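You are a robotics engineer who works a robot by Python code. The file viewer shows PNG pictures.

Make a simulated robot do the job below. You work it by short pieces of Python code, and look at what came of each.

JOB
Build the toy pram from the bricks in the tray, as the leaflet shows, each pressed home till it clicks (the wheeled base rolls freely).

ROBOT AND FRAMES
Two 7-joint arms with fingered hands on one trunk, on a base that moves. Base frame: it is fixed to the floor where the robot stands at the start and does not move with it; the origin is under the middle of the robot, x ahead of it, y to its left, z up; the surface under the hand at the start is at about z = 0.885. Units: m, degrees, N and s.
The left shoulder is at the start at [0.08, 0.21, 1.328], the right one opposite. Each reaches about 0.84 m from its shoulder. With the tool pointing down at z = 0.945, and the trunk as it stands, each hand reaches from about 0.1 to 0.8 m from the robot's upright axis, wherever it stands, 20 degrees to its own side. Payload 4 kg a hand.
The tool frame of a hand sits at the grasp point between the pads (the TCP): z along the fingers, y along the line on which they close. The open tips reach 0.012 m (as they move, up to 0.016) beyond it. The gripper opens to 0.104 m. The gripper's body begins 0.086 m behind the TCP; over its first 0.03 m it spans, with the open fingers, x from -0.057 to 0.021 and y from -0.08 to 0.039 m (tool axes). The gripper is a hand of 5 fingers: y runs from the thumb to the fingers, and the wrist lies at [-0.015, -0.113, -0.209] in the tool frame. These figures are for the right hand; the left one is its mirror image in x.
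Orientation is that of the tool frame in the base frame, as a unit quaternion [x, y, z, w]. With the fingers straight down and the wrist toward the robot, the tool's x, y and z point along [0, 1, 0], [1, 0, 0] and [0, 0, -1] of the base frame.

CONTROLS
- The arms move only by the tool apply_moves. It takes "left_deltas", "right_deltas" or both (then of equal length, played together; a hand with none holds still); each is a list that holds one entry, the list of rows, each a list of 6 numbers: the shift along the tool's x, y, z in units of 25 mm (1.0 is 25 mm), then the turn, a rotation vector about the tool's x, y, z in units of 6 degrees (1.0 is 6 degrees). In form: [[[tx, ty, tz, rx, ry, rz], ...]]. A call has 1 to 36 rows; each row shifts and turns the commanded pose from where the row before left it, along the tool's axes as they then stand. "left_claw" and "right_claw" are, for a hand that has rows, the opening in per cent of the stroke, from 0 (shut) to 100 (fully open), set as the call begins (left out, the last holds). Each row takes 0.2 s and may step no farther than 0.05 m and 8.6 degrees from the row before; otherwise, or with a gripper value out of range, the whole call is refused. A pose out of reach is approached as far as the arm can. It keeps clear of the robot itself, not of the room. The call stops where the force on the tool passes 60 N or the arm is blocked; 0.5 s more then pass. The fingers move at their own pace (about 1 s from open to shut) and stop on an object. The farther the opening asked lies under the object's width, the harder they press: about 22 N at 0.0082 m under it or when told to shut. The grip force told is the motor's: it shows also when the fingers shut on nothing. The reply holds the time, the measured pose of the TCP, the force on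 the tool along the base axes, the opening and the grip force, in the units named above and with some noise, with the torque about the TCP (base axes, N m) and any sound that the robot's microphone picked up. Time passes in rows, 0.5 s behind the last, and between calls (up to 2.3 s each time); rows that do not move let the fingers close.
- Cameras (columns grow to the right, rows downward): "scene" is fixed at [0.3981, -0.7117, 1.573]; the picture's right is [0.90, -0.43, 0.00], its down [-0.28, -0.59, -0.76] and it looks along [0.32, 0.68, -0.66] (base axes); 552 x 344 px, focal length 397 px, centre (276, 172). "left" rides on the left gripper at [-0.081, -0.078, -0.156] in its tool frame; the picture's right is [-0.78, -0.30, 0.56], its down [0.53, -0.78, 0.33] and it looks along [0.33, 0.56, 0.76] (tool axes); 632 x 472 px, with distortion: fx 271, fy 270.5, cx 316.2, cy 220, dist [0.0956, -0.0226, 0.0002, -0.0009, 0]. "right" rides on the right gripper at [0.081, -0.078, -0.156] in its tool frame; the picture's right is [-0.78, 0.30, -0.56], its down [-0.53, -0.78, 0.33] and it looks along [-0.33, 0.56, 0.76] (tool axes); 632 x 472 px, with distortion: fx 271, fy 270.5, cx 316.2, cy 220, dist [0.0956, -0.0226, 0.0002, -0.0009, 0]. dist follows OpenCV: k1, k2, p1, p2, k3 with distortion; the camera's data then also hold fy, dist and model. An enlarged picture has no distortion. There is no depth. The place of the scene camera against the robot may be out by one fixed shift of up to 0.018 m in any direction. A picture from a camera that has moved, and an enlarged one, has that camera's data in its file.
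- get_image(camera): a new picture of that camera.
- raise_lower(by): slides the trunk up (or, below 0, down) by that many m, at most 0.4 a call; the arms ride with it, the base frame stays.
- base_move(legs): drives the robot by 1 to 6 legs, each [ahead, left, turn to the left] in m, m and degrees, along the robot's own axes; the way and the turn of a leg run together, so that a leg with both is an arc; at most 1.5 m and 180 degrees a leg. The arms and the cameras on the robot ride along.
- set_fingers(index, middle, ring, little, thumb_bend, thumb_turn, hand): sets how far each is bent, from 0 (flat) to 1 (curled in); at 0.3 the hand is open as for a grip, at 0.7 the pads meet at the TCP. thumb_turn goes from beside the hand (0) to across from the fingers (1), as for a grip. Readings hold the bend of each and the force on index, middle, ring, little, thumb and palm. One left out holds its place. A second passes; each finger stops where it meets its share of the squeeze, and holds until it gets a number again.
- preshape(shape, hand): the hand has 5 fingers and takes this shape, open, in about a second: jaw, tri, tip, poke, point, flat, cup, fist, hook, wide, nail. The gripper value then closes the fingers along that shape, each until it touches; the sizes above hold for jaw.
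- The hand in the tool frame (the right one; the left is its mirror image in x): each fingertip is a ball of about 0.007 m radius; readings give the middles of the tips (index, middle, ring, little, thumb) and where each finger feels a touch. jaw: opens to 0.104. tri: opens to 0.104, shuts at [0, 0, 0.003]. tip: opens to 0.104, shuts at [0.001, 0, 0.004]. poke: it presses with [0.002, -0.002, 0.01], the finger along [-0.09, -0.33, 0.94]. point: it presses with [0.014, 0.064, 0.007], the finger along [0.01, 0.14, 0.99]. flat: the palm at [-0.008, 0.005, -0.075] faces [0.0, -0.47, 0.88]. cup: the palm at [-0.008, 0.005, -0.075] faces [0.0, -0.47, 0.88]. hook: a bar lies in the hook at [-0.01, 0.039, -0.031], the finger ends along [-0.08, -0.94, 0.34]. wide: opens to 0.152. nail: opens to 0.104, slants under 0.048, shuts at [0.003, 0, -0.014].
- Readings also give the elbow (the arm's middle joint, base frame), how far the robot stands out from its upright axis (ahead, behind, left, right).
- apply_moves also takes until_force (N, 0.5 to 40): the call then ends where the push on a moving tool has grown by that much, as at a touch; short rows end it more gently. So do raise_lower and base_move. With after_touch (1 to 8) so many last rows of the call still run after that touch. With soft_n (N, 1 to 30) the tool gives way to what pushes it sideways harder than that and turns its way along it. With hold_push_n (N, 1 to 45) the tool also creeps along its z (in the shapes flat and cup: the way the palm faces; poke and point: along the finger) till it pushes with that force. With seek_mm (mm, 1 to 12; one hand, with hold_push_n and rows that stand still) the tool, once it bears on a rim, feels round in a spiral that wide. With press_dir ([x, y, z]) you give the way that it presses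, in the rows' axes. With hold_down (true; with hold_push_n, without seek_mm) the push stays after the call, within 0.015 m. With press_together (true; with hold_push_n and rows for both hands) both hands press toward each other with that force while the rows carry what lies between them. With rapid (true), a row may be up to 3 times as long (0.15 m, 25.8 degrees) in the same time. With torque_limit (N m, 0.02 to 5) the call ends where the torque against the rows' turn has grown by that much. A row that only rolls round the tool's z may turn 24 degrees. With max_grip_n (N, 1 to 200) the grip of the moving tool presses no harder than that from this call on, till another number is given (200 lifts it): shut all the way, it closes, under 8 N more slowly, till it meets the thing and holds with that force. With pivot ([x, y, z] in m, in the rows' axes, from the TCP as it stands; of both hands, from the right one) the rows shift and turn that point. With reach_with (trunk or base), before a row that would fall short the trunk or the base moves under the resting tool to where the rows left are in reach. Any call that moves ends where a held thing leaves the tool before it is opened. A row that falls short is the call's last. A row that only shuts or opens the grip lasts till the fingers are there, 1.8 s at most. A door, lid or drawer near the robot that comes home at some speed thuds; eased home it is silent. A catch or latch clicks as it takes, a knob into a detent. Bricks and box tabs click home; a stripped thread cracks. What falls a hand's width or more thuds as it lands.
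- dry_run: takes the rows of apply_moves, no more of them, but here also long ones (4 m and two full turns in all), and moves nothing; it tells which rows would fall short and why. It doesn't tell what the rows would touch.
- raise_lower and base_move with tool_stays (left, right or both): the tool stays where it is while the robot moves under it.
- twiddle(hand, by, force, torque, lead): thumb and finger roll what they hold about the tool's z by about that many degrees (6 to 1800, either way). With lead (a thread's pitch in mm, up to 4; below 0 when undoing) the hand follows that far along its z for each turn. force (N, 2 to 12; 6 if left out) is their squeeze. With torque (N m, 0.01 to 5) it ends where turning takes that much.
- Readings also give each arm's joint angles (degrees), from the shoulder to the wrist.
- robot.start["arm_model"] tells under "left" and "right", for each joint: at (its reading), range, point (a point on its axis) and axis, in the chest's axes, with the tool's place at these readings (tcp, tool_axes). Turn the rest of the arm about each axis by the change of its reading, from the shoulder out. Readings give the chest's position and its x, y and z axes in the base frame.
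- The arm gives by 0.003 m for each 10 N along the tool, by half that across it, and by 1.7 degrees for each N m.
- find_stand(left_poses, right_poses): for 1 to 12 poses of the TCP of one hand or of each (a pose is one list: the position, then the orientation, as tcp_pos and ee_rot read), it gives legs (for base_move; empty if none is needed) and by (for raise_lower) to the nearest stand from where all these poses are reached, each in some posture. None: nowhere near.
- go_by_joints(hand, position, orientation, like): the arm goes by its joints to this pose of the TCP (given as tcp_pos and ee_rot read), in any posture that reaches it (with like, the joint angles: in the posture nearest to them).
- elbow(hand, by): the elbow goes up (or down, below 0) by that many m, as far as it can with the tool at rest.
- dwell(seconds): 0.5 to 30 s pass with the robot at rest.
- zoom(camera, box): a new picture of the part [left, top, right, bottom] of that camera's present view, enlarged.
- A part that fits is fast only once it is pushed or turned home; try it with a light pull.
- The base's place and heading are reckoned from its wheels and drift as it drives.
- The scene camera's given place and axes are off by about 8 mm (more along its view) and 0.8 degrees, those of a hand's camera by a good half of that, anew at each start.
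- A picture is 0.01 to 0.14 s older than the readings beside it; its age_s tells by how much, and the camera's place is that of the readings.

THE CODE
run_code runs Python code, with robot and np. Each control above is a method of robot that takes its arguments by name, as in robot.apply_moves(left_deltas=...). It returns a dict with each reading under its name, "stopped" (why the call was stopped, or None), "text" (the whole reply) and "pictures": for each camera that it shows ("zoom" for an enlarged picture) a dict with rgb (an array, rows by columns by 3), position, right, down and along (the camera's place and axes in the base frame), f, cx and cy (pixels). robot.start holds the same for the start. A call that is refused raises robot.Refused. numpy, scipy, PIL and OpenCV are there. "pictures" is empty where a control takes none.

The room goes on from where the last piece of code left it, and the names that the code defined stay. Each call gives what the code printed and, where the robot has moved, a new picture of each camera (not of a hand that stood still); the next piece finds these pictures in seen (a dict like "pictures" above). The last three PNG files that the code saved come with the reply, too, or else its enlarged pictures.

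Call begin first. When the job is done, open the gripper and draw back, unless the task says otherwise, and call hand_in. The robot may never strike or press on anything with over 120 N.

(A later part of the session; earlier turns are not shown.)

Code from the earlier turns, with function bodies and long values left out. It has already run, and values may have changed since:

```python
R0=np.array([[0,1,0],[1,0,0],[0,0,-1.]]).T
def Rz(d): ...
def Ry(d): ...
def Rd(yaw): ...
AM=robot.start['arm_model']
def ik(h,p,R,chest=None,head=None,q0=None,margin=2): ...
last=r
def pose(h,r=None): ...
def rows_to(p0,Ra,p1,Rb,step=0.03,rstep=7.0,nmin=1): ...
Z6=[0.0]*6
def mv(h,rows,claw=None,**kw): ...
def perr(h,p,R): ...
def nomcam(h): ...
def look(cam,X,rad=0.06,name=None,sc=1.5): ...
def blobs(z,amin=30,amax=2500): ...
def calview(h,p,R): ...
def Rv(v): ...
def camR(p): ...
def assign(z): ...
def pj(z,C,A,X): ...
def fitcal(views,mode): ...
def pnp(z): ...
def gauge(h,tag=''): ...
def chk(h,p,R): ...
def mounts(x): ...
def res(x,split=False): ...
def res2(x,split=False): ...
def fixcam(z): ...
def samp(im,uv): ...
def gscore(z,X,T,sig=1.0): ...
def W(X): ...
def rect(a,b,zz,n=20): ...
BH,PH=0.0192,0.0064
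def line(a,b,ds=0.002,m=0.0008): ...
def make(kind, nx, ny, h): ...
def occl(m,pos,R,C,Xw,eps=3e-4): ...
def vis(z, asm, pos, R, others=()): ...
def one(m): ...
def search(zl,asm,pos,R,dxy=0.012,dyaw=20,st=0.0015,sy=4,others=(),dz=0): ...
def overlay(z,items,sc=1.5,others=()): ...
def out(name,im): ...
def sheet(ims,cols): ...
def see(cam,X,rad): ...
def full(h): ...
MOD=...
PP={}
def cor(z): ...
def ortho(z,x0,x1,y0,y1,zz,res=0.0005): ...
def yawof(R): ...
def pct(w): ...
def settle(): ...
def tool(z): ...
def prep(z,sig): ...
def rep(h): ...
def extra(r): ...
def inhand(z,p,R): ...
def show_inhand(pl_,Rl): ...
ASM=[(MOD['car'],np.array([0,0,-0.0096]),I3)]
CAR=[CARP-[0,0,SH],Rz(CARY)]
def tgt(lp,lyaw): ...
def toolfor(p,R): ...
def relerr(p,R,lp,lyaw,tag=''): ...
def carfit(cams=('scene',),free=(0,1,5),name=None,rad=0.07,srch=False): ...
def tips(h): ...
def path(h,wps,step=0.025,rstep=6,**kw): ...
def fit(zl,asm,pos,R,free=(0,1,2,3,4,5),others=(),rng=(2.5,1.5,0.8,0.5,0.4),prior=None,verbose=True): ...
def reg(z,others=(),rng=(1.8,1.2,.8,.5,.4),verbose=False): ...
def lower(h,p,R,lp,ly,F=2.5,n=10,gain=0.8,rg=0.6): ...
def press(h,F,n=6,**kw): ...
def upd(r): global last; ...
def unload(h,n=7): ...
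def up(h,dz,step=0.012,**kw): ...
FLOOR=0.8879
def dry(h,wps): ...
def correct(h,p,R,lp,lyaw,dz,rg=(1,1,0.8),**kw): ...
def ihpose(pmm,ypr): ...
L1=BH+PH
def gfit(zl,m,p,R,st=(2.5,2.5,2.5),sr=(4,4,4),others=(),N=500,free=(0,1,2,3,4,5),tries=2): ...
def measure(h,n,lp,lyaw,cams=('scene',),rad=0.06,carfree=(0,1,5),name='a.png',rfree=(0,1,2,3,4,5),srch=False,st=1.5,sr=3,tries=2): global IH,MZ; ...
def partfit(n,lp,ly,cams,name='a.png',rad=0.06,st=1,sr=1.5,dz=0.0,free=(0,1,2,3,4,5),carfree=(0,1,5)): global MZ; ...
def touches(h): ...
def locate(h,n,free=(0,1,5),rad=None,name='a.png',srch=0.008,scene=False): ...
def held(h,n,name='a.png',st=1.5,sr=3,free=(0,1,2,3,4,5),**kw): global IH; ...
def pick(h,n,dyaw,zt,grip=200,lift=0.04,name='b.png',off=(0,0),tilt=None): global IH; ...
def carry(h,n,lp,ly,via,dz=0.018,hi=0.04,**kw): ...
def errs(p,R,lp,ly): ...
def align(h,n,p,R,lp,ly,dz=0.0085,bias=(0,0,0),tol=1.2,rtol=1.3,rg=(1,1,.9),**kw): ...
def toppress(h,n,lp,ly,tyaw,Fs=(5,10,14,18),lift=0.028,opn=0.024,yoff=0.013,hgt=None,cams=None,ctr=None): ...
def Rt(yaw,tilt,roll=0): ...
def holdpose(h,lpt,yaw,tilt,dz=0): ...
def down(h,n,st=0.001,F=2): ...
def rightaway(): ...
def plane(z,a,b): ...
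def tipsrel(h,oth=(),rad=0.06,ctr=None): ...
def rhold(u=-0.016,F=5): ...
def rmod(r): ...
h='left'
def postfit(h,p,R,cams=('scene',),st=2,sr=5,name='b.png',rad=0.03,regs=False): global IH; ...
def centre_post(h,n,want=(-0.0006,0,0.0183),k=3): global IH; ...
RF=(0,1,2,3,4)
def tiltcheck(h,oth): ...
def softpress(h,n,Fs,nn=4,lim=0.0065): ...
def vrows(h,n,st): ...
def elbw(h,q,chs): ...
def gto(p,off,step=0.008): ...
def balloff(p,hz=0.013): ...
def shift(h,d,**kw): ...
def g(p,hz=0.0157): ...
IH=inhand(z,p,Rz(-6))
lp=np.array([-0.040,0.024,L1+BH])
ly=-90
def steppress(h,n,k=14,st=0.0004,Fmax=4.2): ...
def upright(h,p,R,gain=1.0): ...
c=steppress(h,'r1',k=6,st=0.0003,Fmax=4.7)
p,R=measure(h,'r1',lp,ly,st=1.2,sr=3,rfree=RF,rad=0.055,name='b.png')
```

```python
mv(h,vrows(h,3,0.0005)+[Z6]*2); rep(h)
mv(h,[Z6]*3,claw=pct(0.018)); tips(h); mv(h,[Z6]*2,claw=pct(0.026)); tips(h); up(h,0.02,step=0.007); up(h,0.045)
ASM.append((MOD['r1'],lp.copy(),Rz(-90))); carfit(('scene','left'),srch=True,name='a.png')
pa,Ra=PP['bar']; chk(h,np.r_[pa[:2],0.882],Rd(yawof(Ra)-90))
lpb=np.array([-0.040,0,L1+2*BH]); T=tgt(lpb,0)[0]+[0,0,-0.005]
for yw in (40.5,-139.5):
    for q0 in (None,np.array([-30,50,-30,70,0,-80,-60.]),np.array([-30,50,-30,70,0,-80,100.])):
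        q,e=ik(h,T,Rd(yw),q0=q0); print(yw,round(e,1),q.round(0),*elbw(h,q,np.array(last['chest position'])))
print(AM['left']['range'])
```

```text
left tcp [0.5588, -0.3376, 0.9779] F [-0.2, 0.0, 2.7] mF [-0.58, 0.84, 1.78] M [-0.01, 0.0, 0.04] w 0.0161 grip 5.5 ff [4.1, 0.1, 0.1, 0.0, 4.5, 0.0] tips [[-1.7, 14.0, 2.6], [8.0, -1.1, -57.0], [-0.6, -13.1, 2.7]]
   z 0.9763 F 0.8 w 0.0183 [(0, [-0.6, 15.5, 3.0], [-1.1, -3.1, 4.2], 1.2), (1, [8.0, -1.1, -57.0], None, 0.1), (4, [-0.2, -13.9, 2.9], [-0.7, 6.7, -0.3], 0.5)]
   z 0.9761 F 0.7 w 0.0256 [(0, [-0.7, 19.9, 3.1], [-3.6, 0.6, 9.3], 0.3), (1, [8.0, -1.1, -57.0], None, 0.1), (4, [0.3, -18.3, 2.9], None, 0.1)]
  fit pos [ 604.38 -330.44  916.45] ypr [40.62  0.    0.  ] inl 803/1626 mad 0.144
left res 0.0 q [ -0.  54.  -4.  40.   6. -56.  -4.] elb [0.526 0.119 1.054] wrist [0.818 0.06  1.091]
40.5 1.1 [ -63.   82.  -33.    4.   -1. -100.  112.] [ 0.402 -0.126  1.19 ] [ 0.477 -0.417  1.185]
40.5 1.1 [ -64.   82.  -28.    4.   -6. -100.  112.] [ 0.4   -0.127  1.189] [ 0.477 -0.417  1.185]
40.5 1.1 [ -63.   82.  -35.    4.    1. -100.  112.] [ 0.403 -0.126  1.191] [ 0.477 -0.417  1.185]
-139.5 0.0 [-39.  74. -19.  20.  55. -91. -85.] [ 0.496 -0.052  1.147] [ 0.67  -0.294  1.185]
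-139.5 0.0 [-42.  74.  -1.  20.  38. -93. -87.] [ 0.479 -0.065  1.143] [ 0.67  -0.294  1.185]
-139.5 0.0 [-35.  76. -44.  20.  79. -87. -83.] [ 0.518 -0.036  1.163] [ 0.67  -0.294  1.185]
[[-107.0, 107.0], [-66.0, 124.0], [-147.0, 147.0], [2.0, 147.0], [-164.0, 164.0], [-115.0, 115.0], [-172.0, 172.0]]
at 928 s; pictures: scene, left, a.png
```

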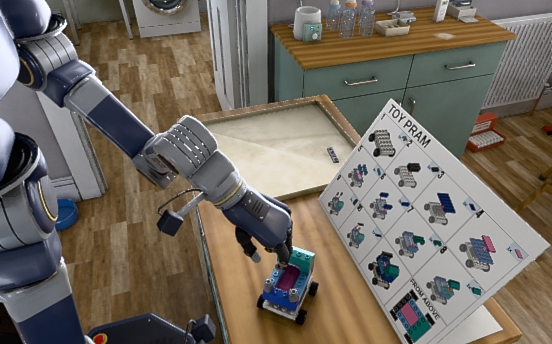

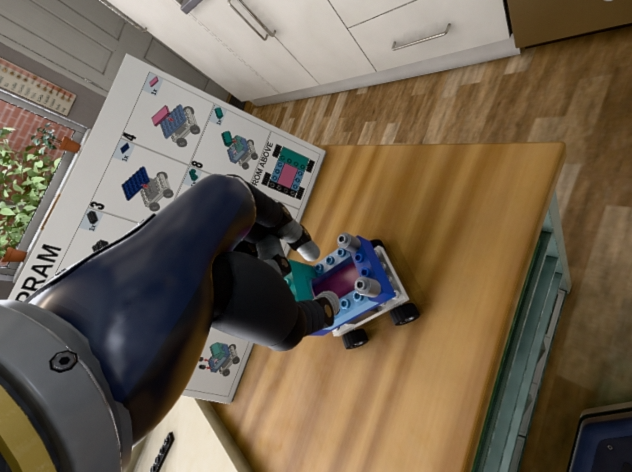

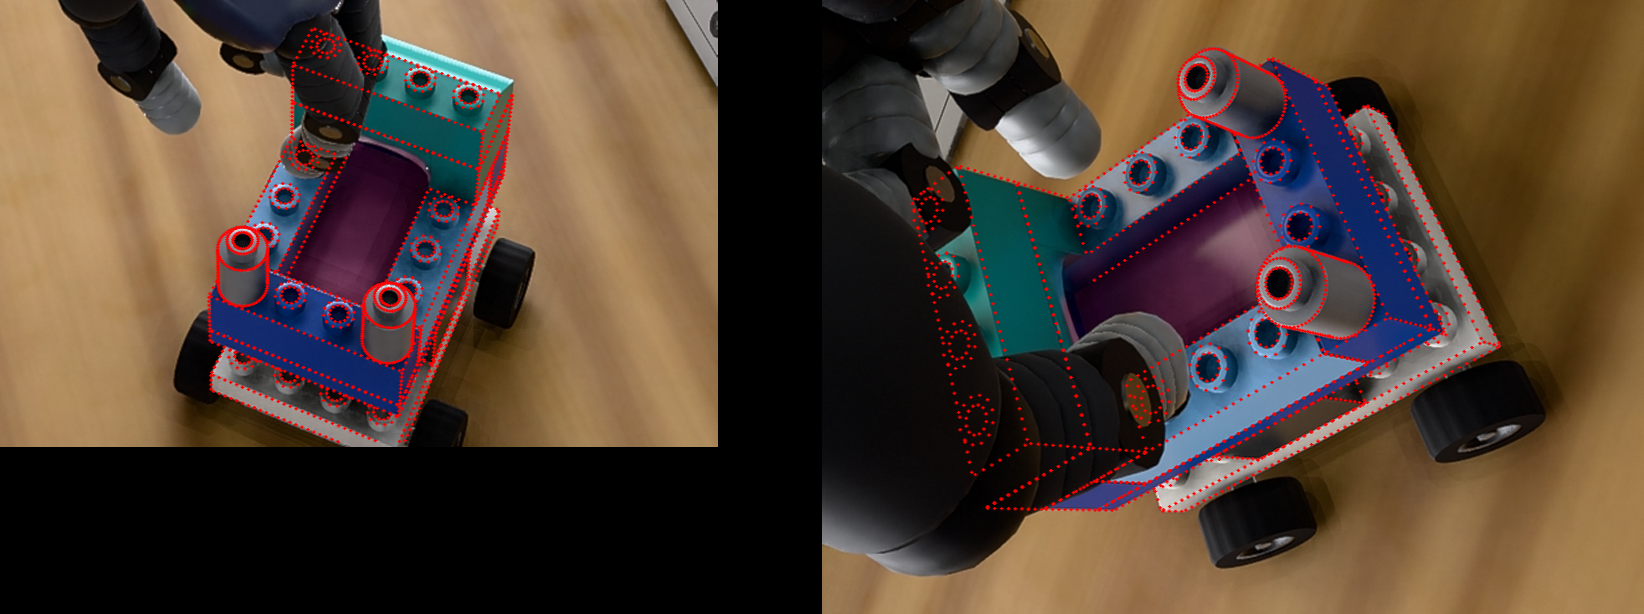

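```python
n='bar'; pa,Ra=PP[n]; Rg=Rd(yawof(Ra)-90)
path(h,[([0.60,-0.15,1.05],Rd(-35)),([0.70,0.0,1.02],Rd(-25)),([0.82,0.04,0.98],Rg)])
upd(robot.preshape(shape='nail',hand='left')); mv(h,[Z6]*5,claw=pct(0.027),max_grip_n=200); tips(h)
path(h,[(np.r_[pa[:2],0.93],Rg)]); p,R=locate(h,n,srch=0.005,name='b.png',scene=True); tips(h)
```

```text
left err [2.5 0.  0.8] [ 0.1  0.2 -0.2] elb [0.479, 0.1391, 1.0088] q [3.1, 41.5, -6.4, 82.5, 6.4, -86.7, -1.8] w 0.0257 0.2
   z 0.9812 F -0.1 w 0.0274 [(0, [-3.7, 20.4, -13.9], None, 0.1), (1, [9.1, -3.6, -46.6], None, 0.0), (4, [-1.7, -22.2, -15.3], None, 0.0)]
left err [-0.2  0.7  1.7] [-0.1 -0.1 -0.2] elb [0.5347, 0.1223, 1.0639] q [0.5, 55.6, -6.0, 46.6, 7.0, -64.7, -3.0] w 0.0274 0.0
  fit pos [923.56  14.72 887.9 ] ypr [76.16  0.    0.  ] inl 196/435 mad 0.153
   moved by [-0.6 -2.1 -0.9]
  in hand mm [-3.08  0.3  43.16] ypr [90.78  0.02  0.18]
   z 0.9314 F 0.1 w 0.0274 [(0, [-3.7, 20.4, -13.9], None, 0.0), (1, [9.1, -3.6, -46.6], None, 0.0), (4, [-1.7, -22.2, -15.3], None, 0.1)]
at 938 s; pictures: scene, left, b.png
```

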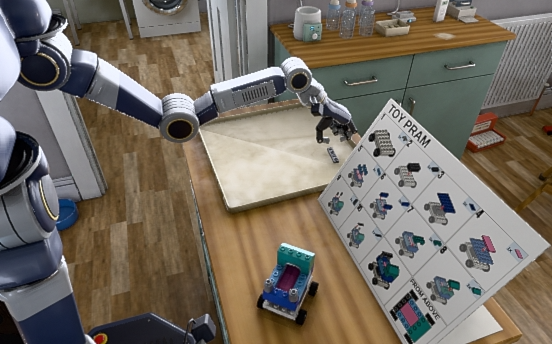

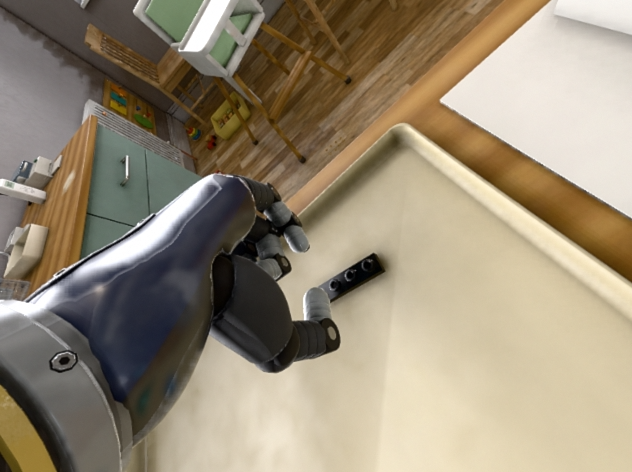

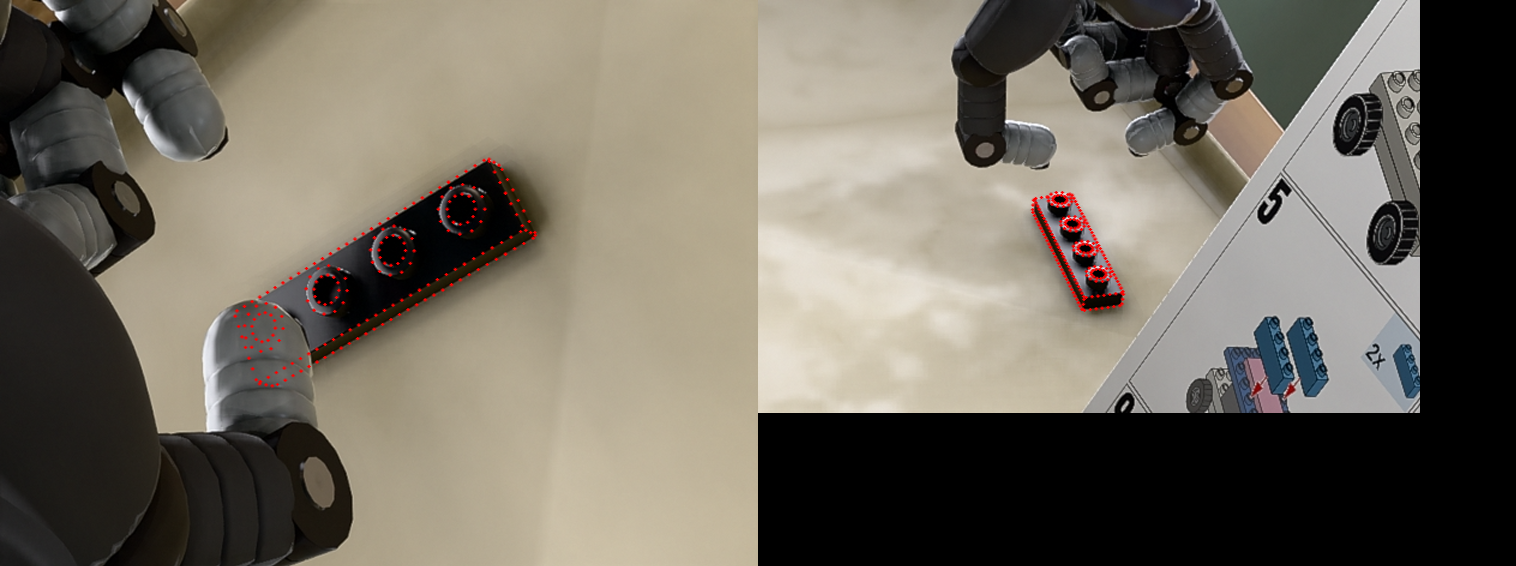

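```python
Rg=Rt(yawof(R)-90,1.0); BC=np.array([-0.0026,-0.0009,-0.0146])
def g(p,hz=0.0086): return np.r_[p[:2],FLOOR+hz]-Rg@BC
gto(p,[0,0,0.016],0.01); p,R=locate(h,n,srch=0.002,name='a.png'); Rg=Rt(yawof(R)-90,1.0)
gto(p,[0,0,0.004],0.005); p,R=locate(h,n,srch=0.002,name=None); d=balloff(p,0.0126)
if np.abs(d[:2]).max()>0.0005: shift(h,d*[1,1,0])
down(h,9,F=2); tips(h); press(h,3,n=4); tips(h)
p,R=locate(h,n,srch=0.002,name='b.png',scene=True); d=balloff(p,0.0086)
```

```text
fit pos [923.68  14.34 887.9 ] ypr [76.18  0.    0.  ] inl 116/219 mad 0.136
   moved by [ 0.1 -0.4  0. ]
  in hand mm [-1.84 -2.32  9.85] ypr [89.85 -0.1   0.99]
  fit pos [923.33  13.92 887.9 ] ypr [75.94  0.    0.  ] inl 104/219 mad 0.150
   moved by [-0.4 -0.4  0. ]
  in hand mm [-3.34 -1.72 -4.35] ypr [89.58 -0.06  1.02]
  need [-0.8  -0.59  2.34]
STOPPED stopped in row 6 (left hand): the force on the tool changed by as much as was asked; the commanded pose now lies on the row's line, as far along as the tool got
   z 0.883 F 0.2 w 0.0274 [(0, [-3.7, 20.4, -13.9], None, 0.0), (1, [9.1, -3.6, -46.6], None, 0.1), (4, [-1.7, -22.2, -15.3], None, 0.2)]
left tcp [0.9248, 0.0155, 0.8811] F [1.0, 0.0, 3.4] mF [-0.12, -0.43, 2.32] M [-0.02, -0.01, 0.01] w 0.0278 grip 0.0 ff [2.2, 0.0, 0.0, 0.0, 1.1, 0.0] tips [[-2.1, 21.2, -13.9], [9.1, -3.6, -46.6], [-2.3, -21.2, -15.7]]
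   z 0.8811 F 3.4 w 0.0278 [(0, [-2.1, 21.2, -13.9], [-3.0, -3.9, 7.4], 2.2), (1, [9.1, -3.6, -46.6], None, 0.0), (4, [-2.3, -21.2, -15.7], [1.7, -1.0, 7.9], 1.1)]
  fit pos [923.66  14.38 887.9 ] ypr [75.85  0.    0.  ] inl 176/435 mad 0.190
   moved by [0.3 0.5 0. ]
  in hand mm [-1.63 -0.95 -6.37] ypr [89.58 -0.06  1.2 ]
  need [0.35 0.91 0.37]
at 946 s; pictures: scene, left, a.png, b.png
```

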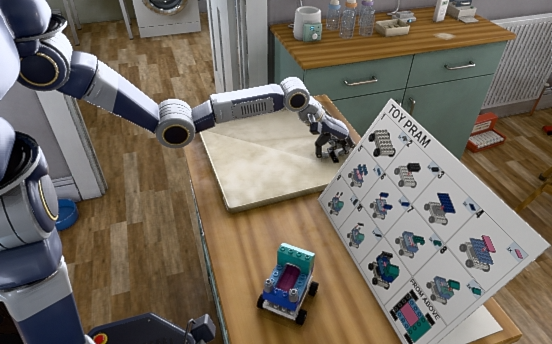

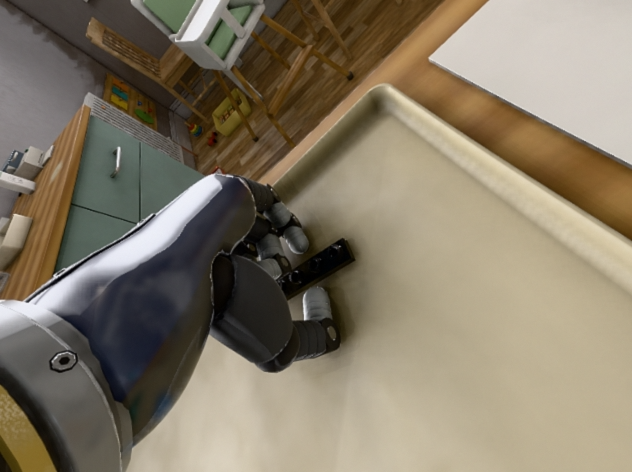

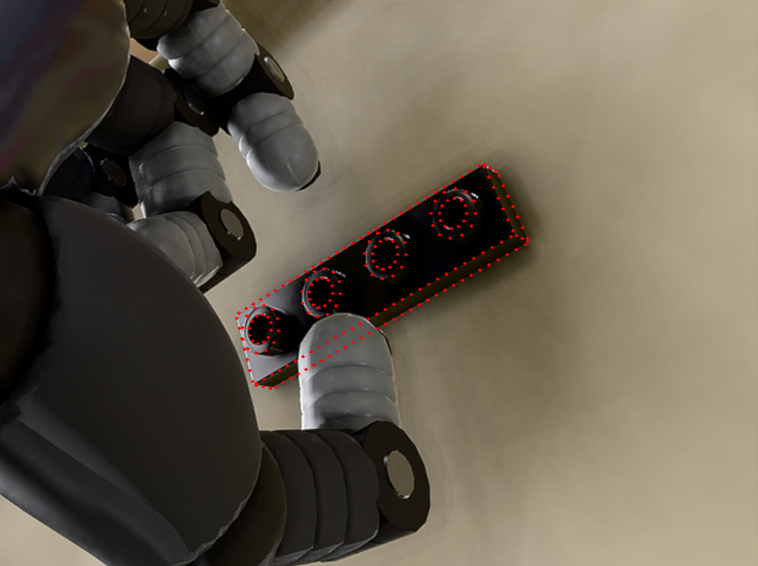

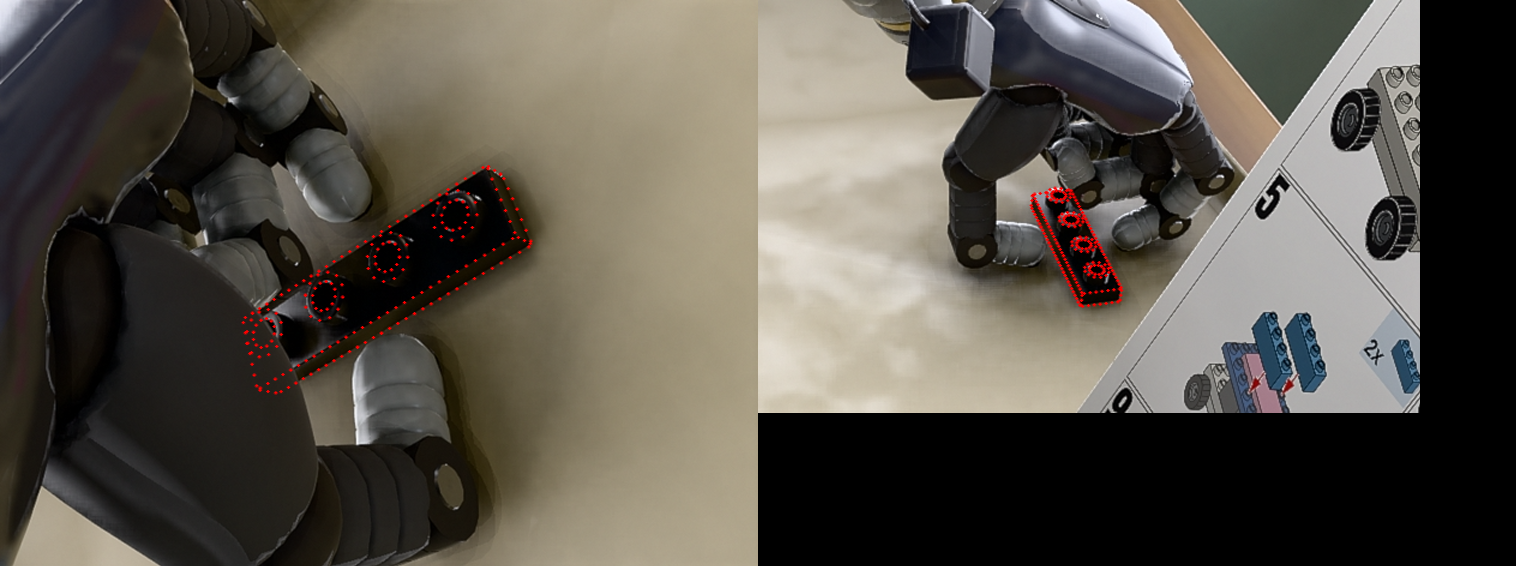

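```python
z=see(h,p,0.05); IH=inhand(z,p,R)
Q=pose(h)[1]; r=mv(h,[Z6]*8,claw=0,max_grip_n=5,hold_push_n=3,press_dir=[float(x) for x in Q.T@[0,0,-1.]]); tips(h)
z1=see(h,p+[0,0,0.005],0.045); z2=see('scene',p+[0,0,0.005],0.04); out('a.png',sheet([overlay(z1,[],1.2),overlay(z2,[],1.5)],2))
mv(h,vrows(h,4,0.0015)); tips(h); mv(h,vrows(h,3,0.003)); tips(h)
P,Q=pose(h); z1=see(h,P+[0,0,0.01],0.045); z2=see('scene',P+[0,0,0.01],0.04); out('b.png',sheet([overlay(z1,[],1.2),overlay(z2,[],1.5)],2))
```

```text
z 0.8828 F 3.3 w 0.0103 [(0, [-2.2, 12.3, -12.9], [0.1, -5.3, 2.6], 6.2), (1, [9.2, -2.2, -55.9], None, 0.0), (4, [-2.7, -15.3, -15.4], [2.4, 6.5, 4.7], 6.7)]
   z 0.8874 F 0.0 w 0.0102 [(0, [-2.2, 12.3, -12.9], [0.8, -6.7, 3.6], 4.9), (1, [9.0, -3.2, -57.4], None, 0.1), (4, [-2.7, -15.3, -15.4], [1.8, 6.5, 5.6], 4.7)]
   z 0.8951 F -0.4 w 0.0102 [(0, [-2.2, 12.3, -12.9], [1.2, -6.8, 4.0], 4.8), (1, [9.0, -3.2, -57.4], None, 0.1), (4, [-2.7, -15.3, -15.4], [1.5, 6.4, 5.4], 4.8)]
at 950 s; pictures: scene, left, a.png, b.png
```

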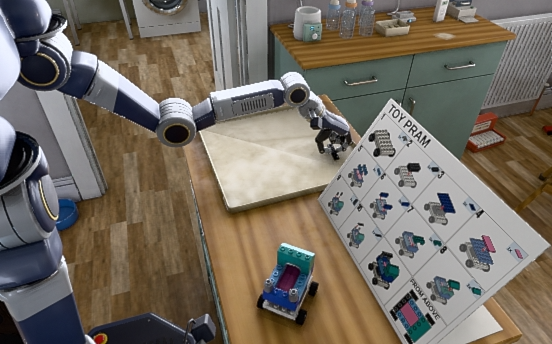

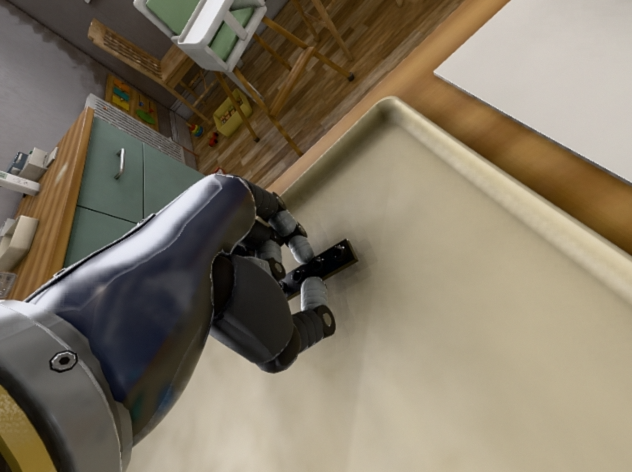

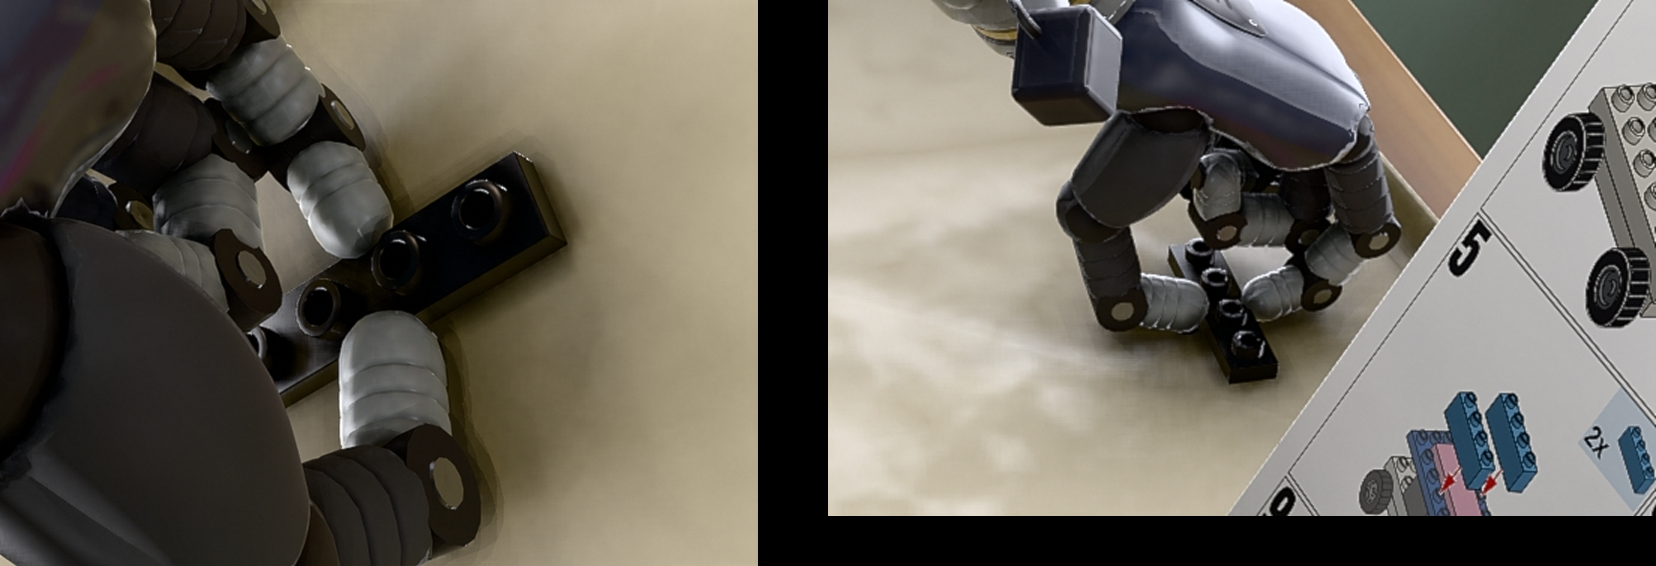

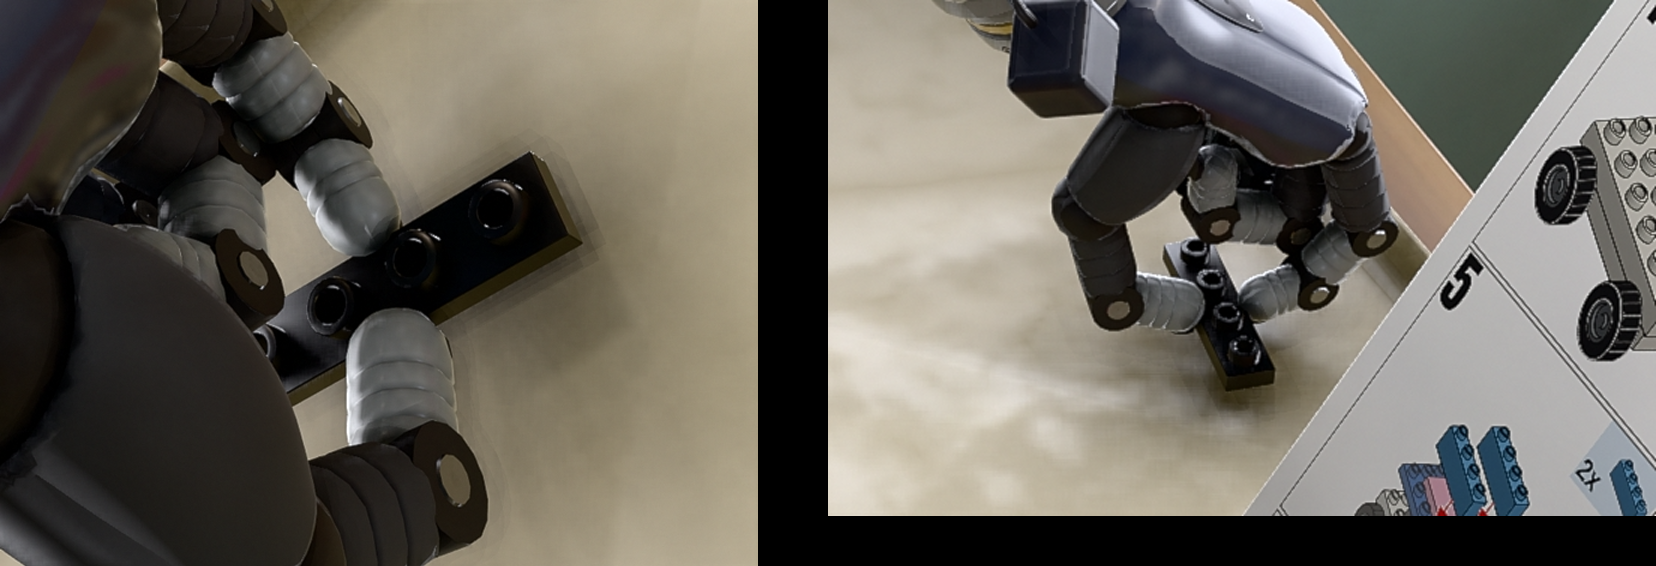

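```python
def barfit(st=1.5,sr=3,name='b.png',cams=('scene',)):
    global IH
    settle(); P,Q=pose(h); m=MOD['bar']; p=P+Q@IH[0]; zl=[see(c,p+[0,0,0.005],0.045) for c in (h,)+cams]; P,Q=tool(zl[0]); p,R=P+Q@IH[0],Q@IH[1]
    p,R=gfit(zl,m,p,R,(st,)*3,(sr,)*3); IH=inhand(zl[0],p,R); show_inhand(*IH); tips(h)
    out(name,sheet([overlay(z,[(one(m),p,R)],1.2 if z['cam']!='scene' else 1.5) for z in zl],2)); return p,R
p,R=barfit(name='a.png'); upd(robot.dwell(seconds=4)); p,R=barfit(st=1,sr=2)
lp=np.array([-0.040,0,L1+2*BH]); ly=-90; HN='bar'
Pq,Qq=toolfor(*tgt(lp,ly)); print(Pq,yawof(Qq@R0.T))
P,Q=pose(h)
wps=[([0.90,0.03,0.95],Q),([0.72,0.02,1.0],Rz(-35)@Q),([0.60,-0.10,1.03],Rz(-80)@Q),([0.56,-0.25,1.04],Qq),(np.r_[Pq[:2],1.03],Qq),(Pq+[0,0,0.018],Qq)]
dry(h,wps+[(Pq,Qq)])
```

```text
gfit scores [np.float64(7.95), np.float64(7.95)] spread [np.float64(0.02)]
  fit pos [921.84  13.7  900.98] ypr [76.63 -3.51  1.28] inl 177/435 mad 0.135
  in hand mm [-2.4  -2.28 -6.12] ypr [90.21 -3.6   2.29]
   z 0.8949 F 0.3 w 0.0102 [(0, [-2.2, 12.3, -12.9], [1.5, -6.2, 4.4], 4.9), (1, [9.0, -3.2, -57.4], None, 0.0), (4, [-2.7, -15.3, -15.4], [2.1, 6.4, 5.2], 4.9)]
   gfit scores [np.float64(7.88), np.float64(7.88)] spread [np.float64(0.03)]
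  fit pos [921.73  13.65 901.02] ypr [76.44 -3.28  1.48] inl 172/435 mad 0.144
  in hand mm [-2.47 -2.36 -6.27] ypr [90.02 -3.36  2.49]
   z 0.8948 F 0.3 w 0.0102 [(0, [-2.2, 12.3, -12.9], [1.1, -6.6, 4.0], 4.7), (1, [9.0, -3.2, -57.4], None, 0.0), (4, [-2.7, -15.3, -15.4], [2.2, 7.0, 5.7], 4.8)]
[ 0.5734 -0.3598  0.9742] -139.40952825282162
19 every row is in reach
left fingertips at the last pose, as now bent (base frame): [[0.561, -0.363, 0.987], [0.583, -0.363, 1.029], [0.596, -0.374, 1.034], [0.605, -0.382, 1.04], [0.581, -0.346, 0.988]]
at 955 s; pictures: scene, a.png, b.png
```

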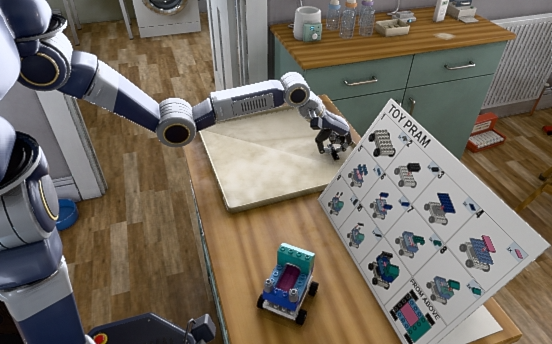

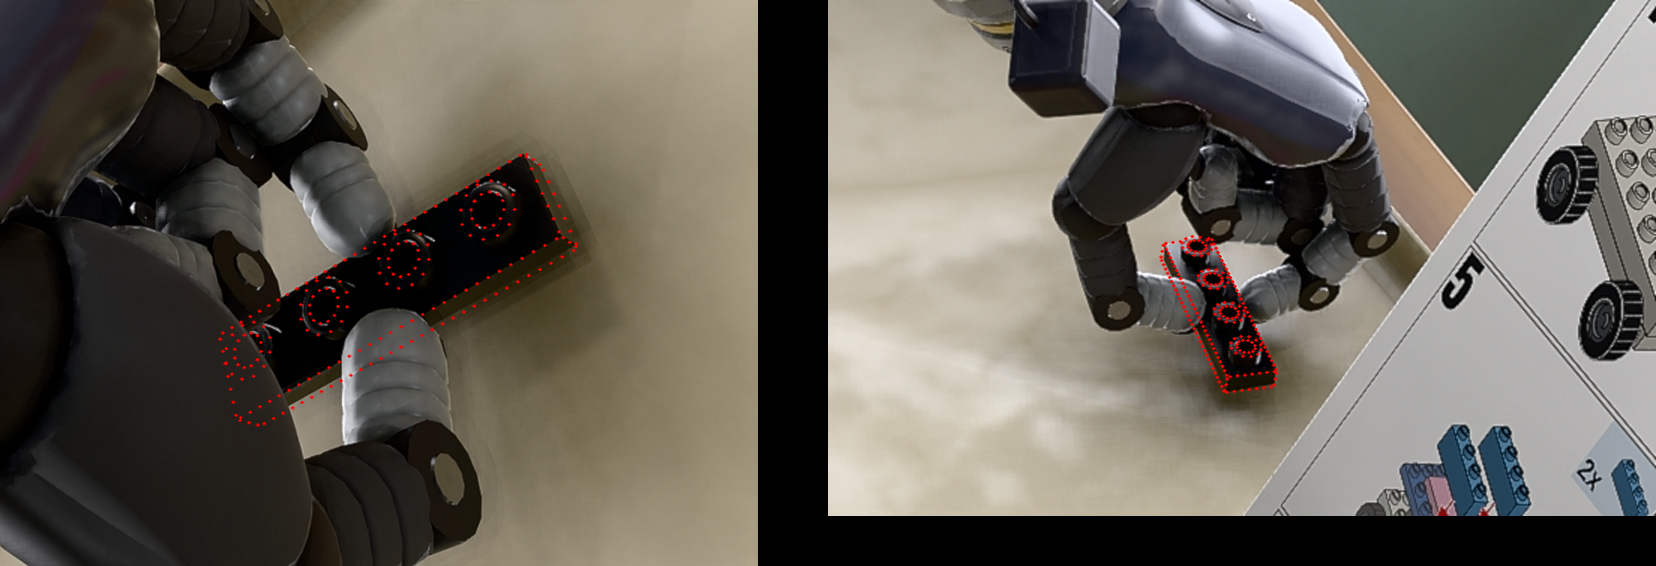

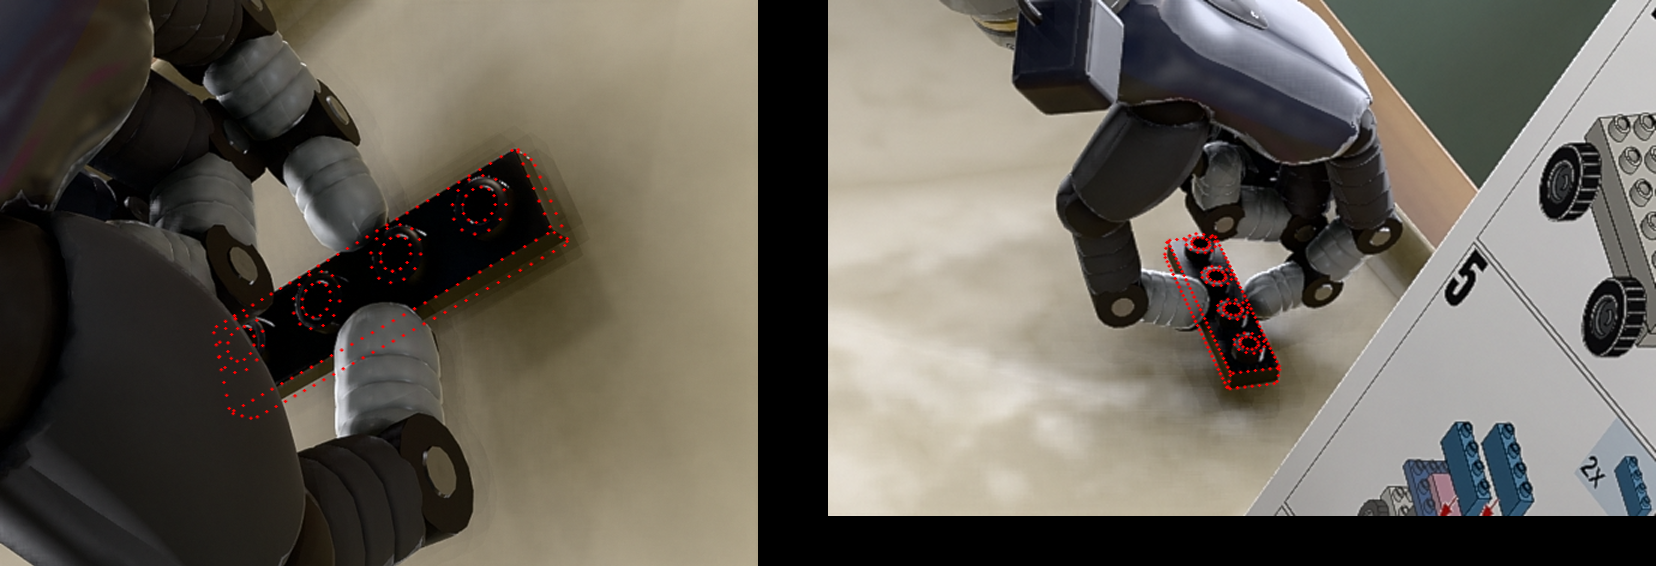

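```python
path(h,wps[:3],step=0.018,rstep=4); tips(h)
path(h,wps[3:],step=0.012,rstep=4); tips(h)
p,R=measure(h,'bar',lp,ly,st=2,sr=3,rad=0.06)
```

```text
left err [-1.2  1.6 -1.8] [ 0.2 -0.3  0.1] elb [0.476, 0.1414, 1.0044] q [2.7, 39.5, -22.7, 102.1, 53.1, -109.7, -36.3] w 0.0103 5.4
   z 1.0282 F -0.3 w 0.0103 [(0, [-2.2, 12.3, -12.9], [1.1, -7.0, 5.2], 5.6), (1, [8.6, -2.2, -57.2], None, 0.1), (4, [-1.5, -15.6, -15.5], [1.8, 7.1, 5.6], 5.7)]
left err [-2.1 -0.6  0.1] [-0.   0.1 -0.1] elb [0.5058, -0.0545, 1.1758] q [-38.7, 80.6, -32.8, 11.5, 71.9, -90.7, -85.5] w 0.01 4.7
   z 0.9923 F 0.0 w 0.01 [(0, [-3.6, 10.9, -12.8], [4.2, -5.4, 4.4], 5.5), (1, [8.6, -2.2, -57.2], None, 0.1), (4, [-3.4, -15.7, -15.1], [2.2, 6.8, 6.3], 5.6)]
car  fit pos [ 604.45 -330.48  916.45] ypr [40.43  0.    0.  ] inl 287/1386 mad 0.166
reg  fit pos [ 604.8  -331.25  915.62] ypr [40.39 -0.09  0.06] inl 710/1285 mad 0.119
   gfit scores [np.float64(5.42), np.float64(5.4)] spread [np.float64(2.4)]
  fit pos [ 572.05 -357.84  999.32] ypr [-47.23  -5.88   0.36] inl 121/438 mad 0.108
   joint err uvz [-2.41  0.18 18.87] rot [-5.88 -0.48  2.36]
  in hand mm [-1.7  -1.95 -4.99] ypr [92.06 -9.27  2.9 ]
at 968 s; pictures: scene, left, a.png
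```

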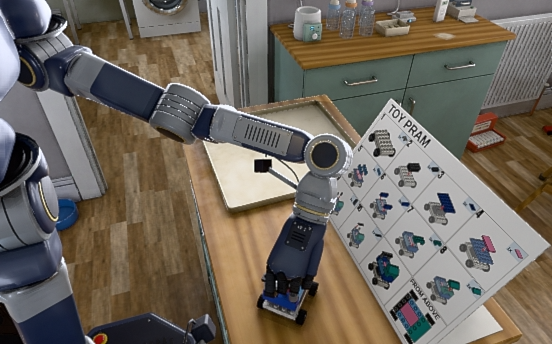

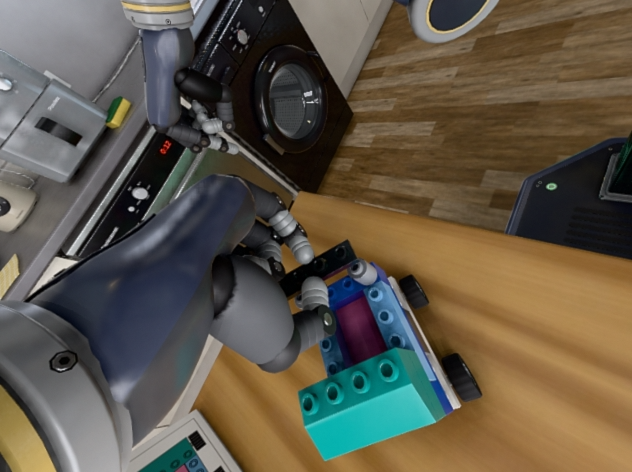

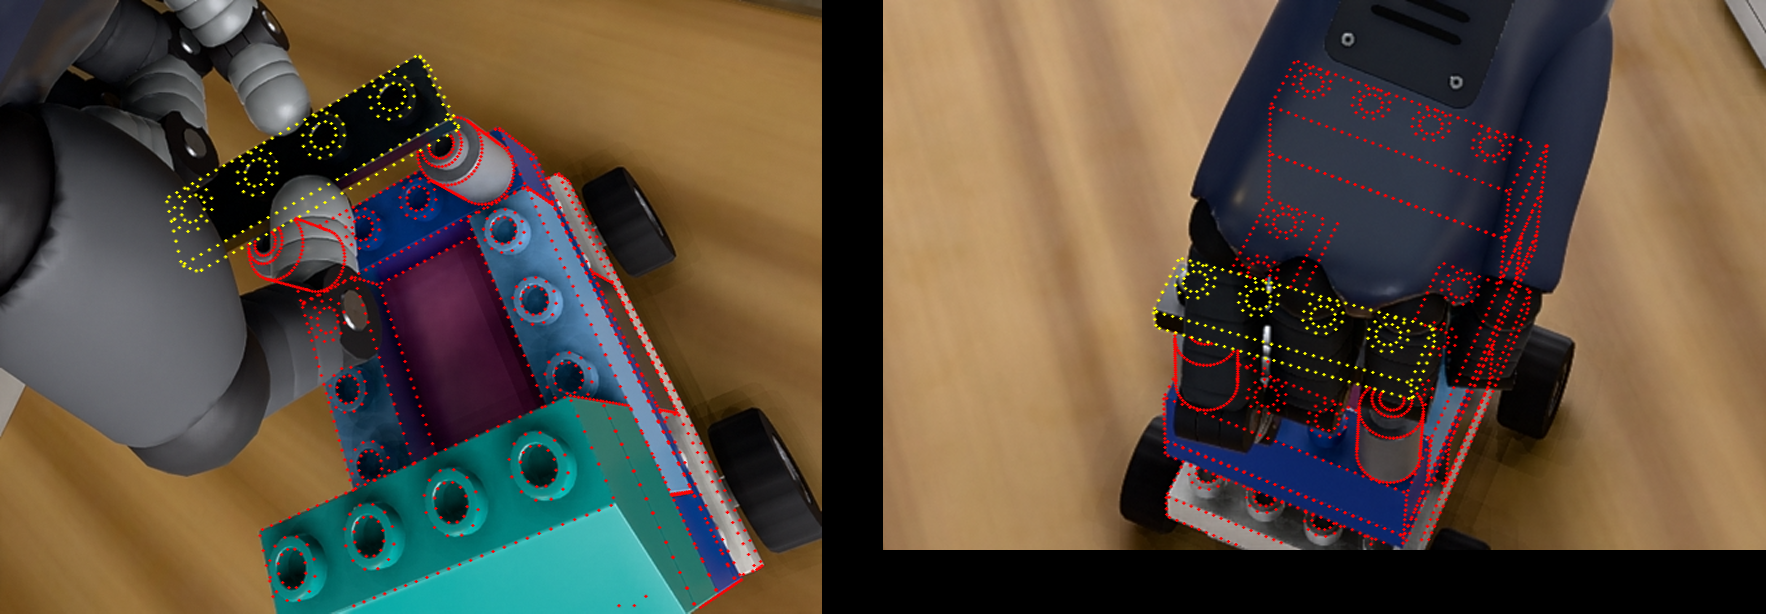

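```python
VP=(np.array([0.535,-0.505,0.95]),Rt(25,45))
wps=[([0.47,-0.56,0.97],Rt(-5,20)),VP]
chk('right',*VP); r=dry('right',wps)
if 'every row' in r['text']:
    path('right',wps)
    IH=(np.array([-0.0024,-0.0023,-0.006]),IH[1])
    p,R=measure(h,'bar',lp,ly,cams=('right',),st=2,sr=4,rad=0.05)
```

```text
right res 0.0 q [ 82.  18. -19.  82.  89. -96. -82.] elb [ 0.234 -0.339  0.954] wrist [ 0.335 -0.615  1.018]
8 every row is in reach
right fingertips at the last pose, as now bent (base frame): [[0.536, -0.502, 0.948], [0.507, -0.528, 0.981], [0.506, -0.546, 0.984], [0.505, -0.56, 0.988], [0.504, -0.513, 0.977]]
right err [1.1 0.7 1. ] [ 0.1 -0.  -0.2] elb [0.231, -0.3393, 0.9535] q [83.6, 17.4, -21.1, 82.5, 89.2, -96.1, -82.1] w 0.0 0.1
car  fit pos [ 604.89 -331.9   916.45] ypr [40.42  0.    0.  ] inl 647/1183 mad 0.125
reg  fit pos [ 604.91 -332.04  915.9 ] ypr [40.42 -0.04  0.01] inl 681/1188 mad 0.105
  fit pos [ 605.61 -331.76  917.1 ] ypr [40.09  0.05  0.03] inl 608/1331 mad 0.106
   gfit scores [np.float64(7.34), np.float64(7.34)] spread [np.float64(0.0)]
  fit pos [ 572.18 -359.39  999.29] ypr [-49.41  -6.98  -4.17] inl 185/371 mad 0.075
   joint err uvz [-2.72  0.28 18.84] rot [-6.98  4.15 -0.09]
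  in hand mm [-1.18 -1.32 -4.13] ypr [ 89.82 -10.25  -1.56]
at 971 s; pictures: scene, right, a.png
```

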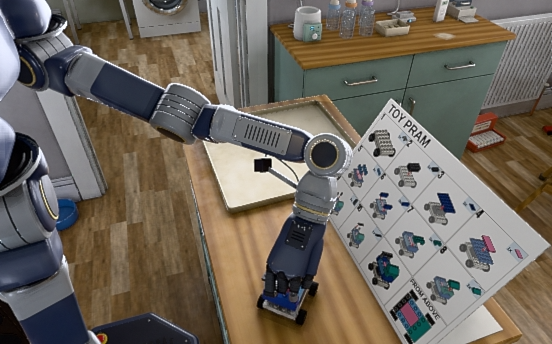

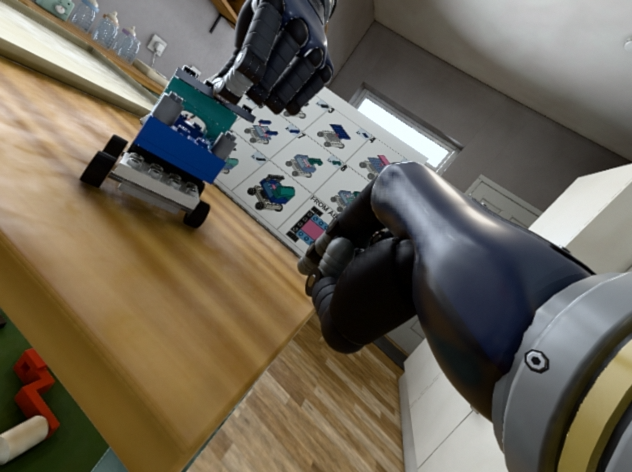

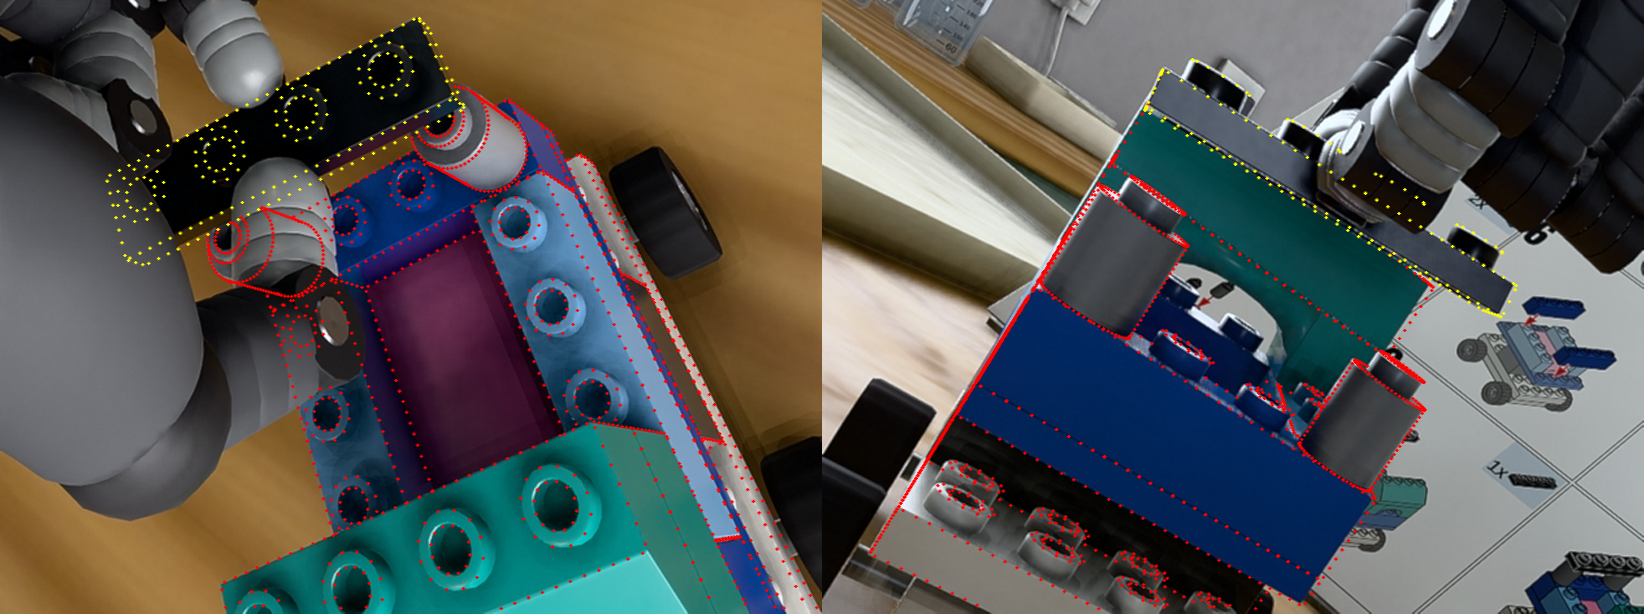

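```python
correct(h,p,R,lp,ly,0.011,rg=(1,.6,.8)); tips(h)
p,R=measure(h,'bar',lp,ly,cams=('right',),st=1.5,sr=3,rad=0.05)
upd(robot.dwell(seconds=2)); p,R=measure(h,'bar',lp,ly,cams=('right',),st=1,sr=2.5,rad=0.042,name='b.png')
```

```text
move [ 2.06  2.06 -7.99] [6.93 2.63 0.07]
   z 0.9916 F -0.2 w 0.01 [(0, [-3.6, 10.9, -12.8], [4.1, -5.1, 4.8], 5.8), (1, [8.6, -2.2, -57.2], None, 0.0), (4, [-3.4, -15.7, -15.1], [3.2, 7.1, 5.5], 5.9)]
car  fit pos [ 604.27 -331.2   916.45] ypr [40.37  0.    0.  ] inl 513/1121 mad 0.132
reg  fit pos [ 604.23 -331.5   915.33] ypr [40.31 -0.01  0.  ] inl 636/1130 mad 0.115
  fit pos [ 604.99 -331.71  917.35] ypr [40.02 -0.14  0.18] inl 600/1392 mad 0.160
   gfit scores [np.float64(7.27), np.float64(7.26)] spread [np.float64(0.0)]
  fit pos [ 571.03 -356.37  995.79] ypr [-49.71  -5.    -2.92] inl 186/372 mad 0.068
   joint err uvz [-1.63  2.36 15.34] rot [-4.99  2.92 -0.21]
  in hand mm [-1.02 -1.18 -3.77] ypr [ 89.66 -10.33  -1.02]
car  fit pos [ 604.31 -331.18  916.45] ypr [40.33  0.    0.  ] inl 514/1020 mad 0.117
reg  fit pos [ 604.28 -331.48  915.35] ypr [40.32 -0.01 -0.03] inl 581/1027 mad 0.110
  fit pos [ 604.95 -331.75  917.28] ypr [40.   -0.1   0.22] inl 646/1312 mad 0.130
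   gfit scores [np.float64(6.91), np.float64(6.91)] spread [np.float64(0.01)]
  fit pos [ 571.06 -356.31  995.81] ypr [-49.76  -4.99  -2.72] inl 180/363 mad 0.067
   joint err uvz [-1.61  2.37 15.36] rot [-4.99  2.72 -0.22]
  in hand mm [-1.05 -1.25 -3.87] ypr [ 89.64 -10.36  -0.83]
at 976 s; pictures: scene, left, a.png, b.png
```

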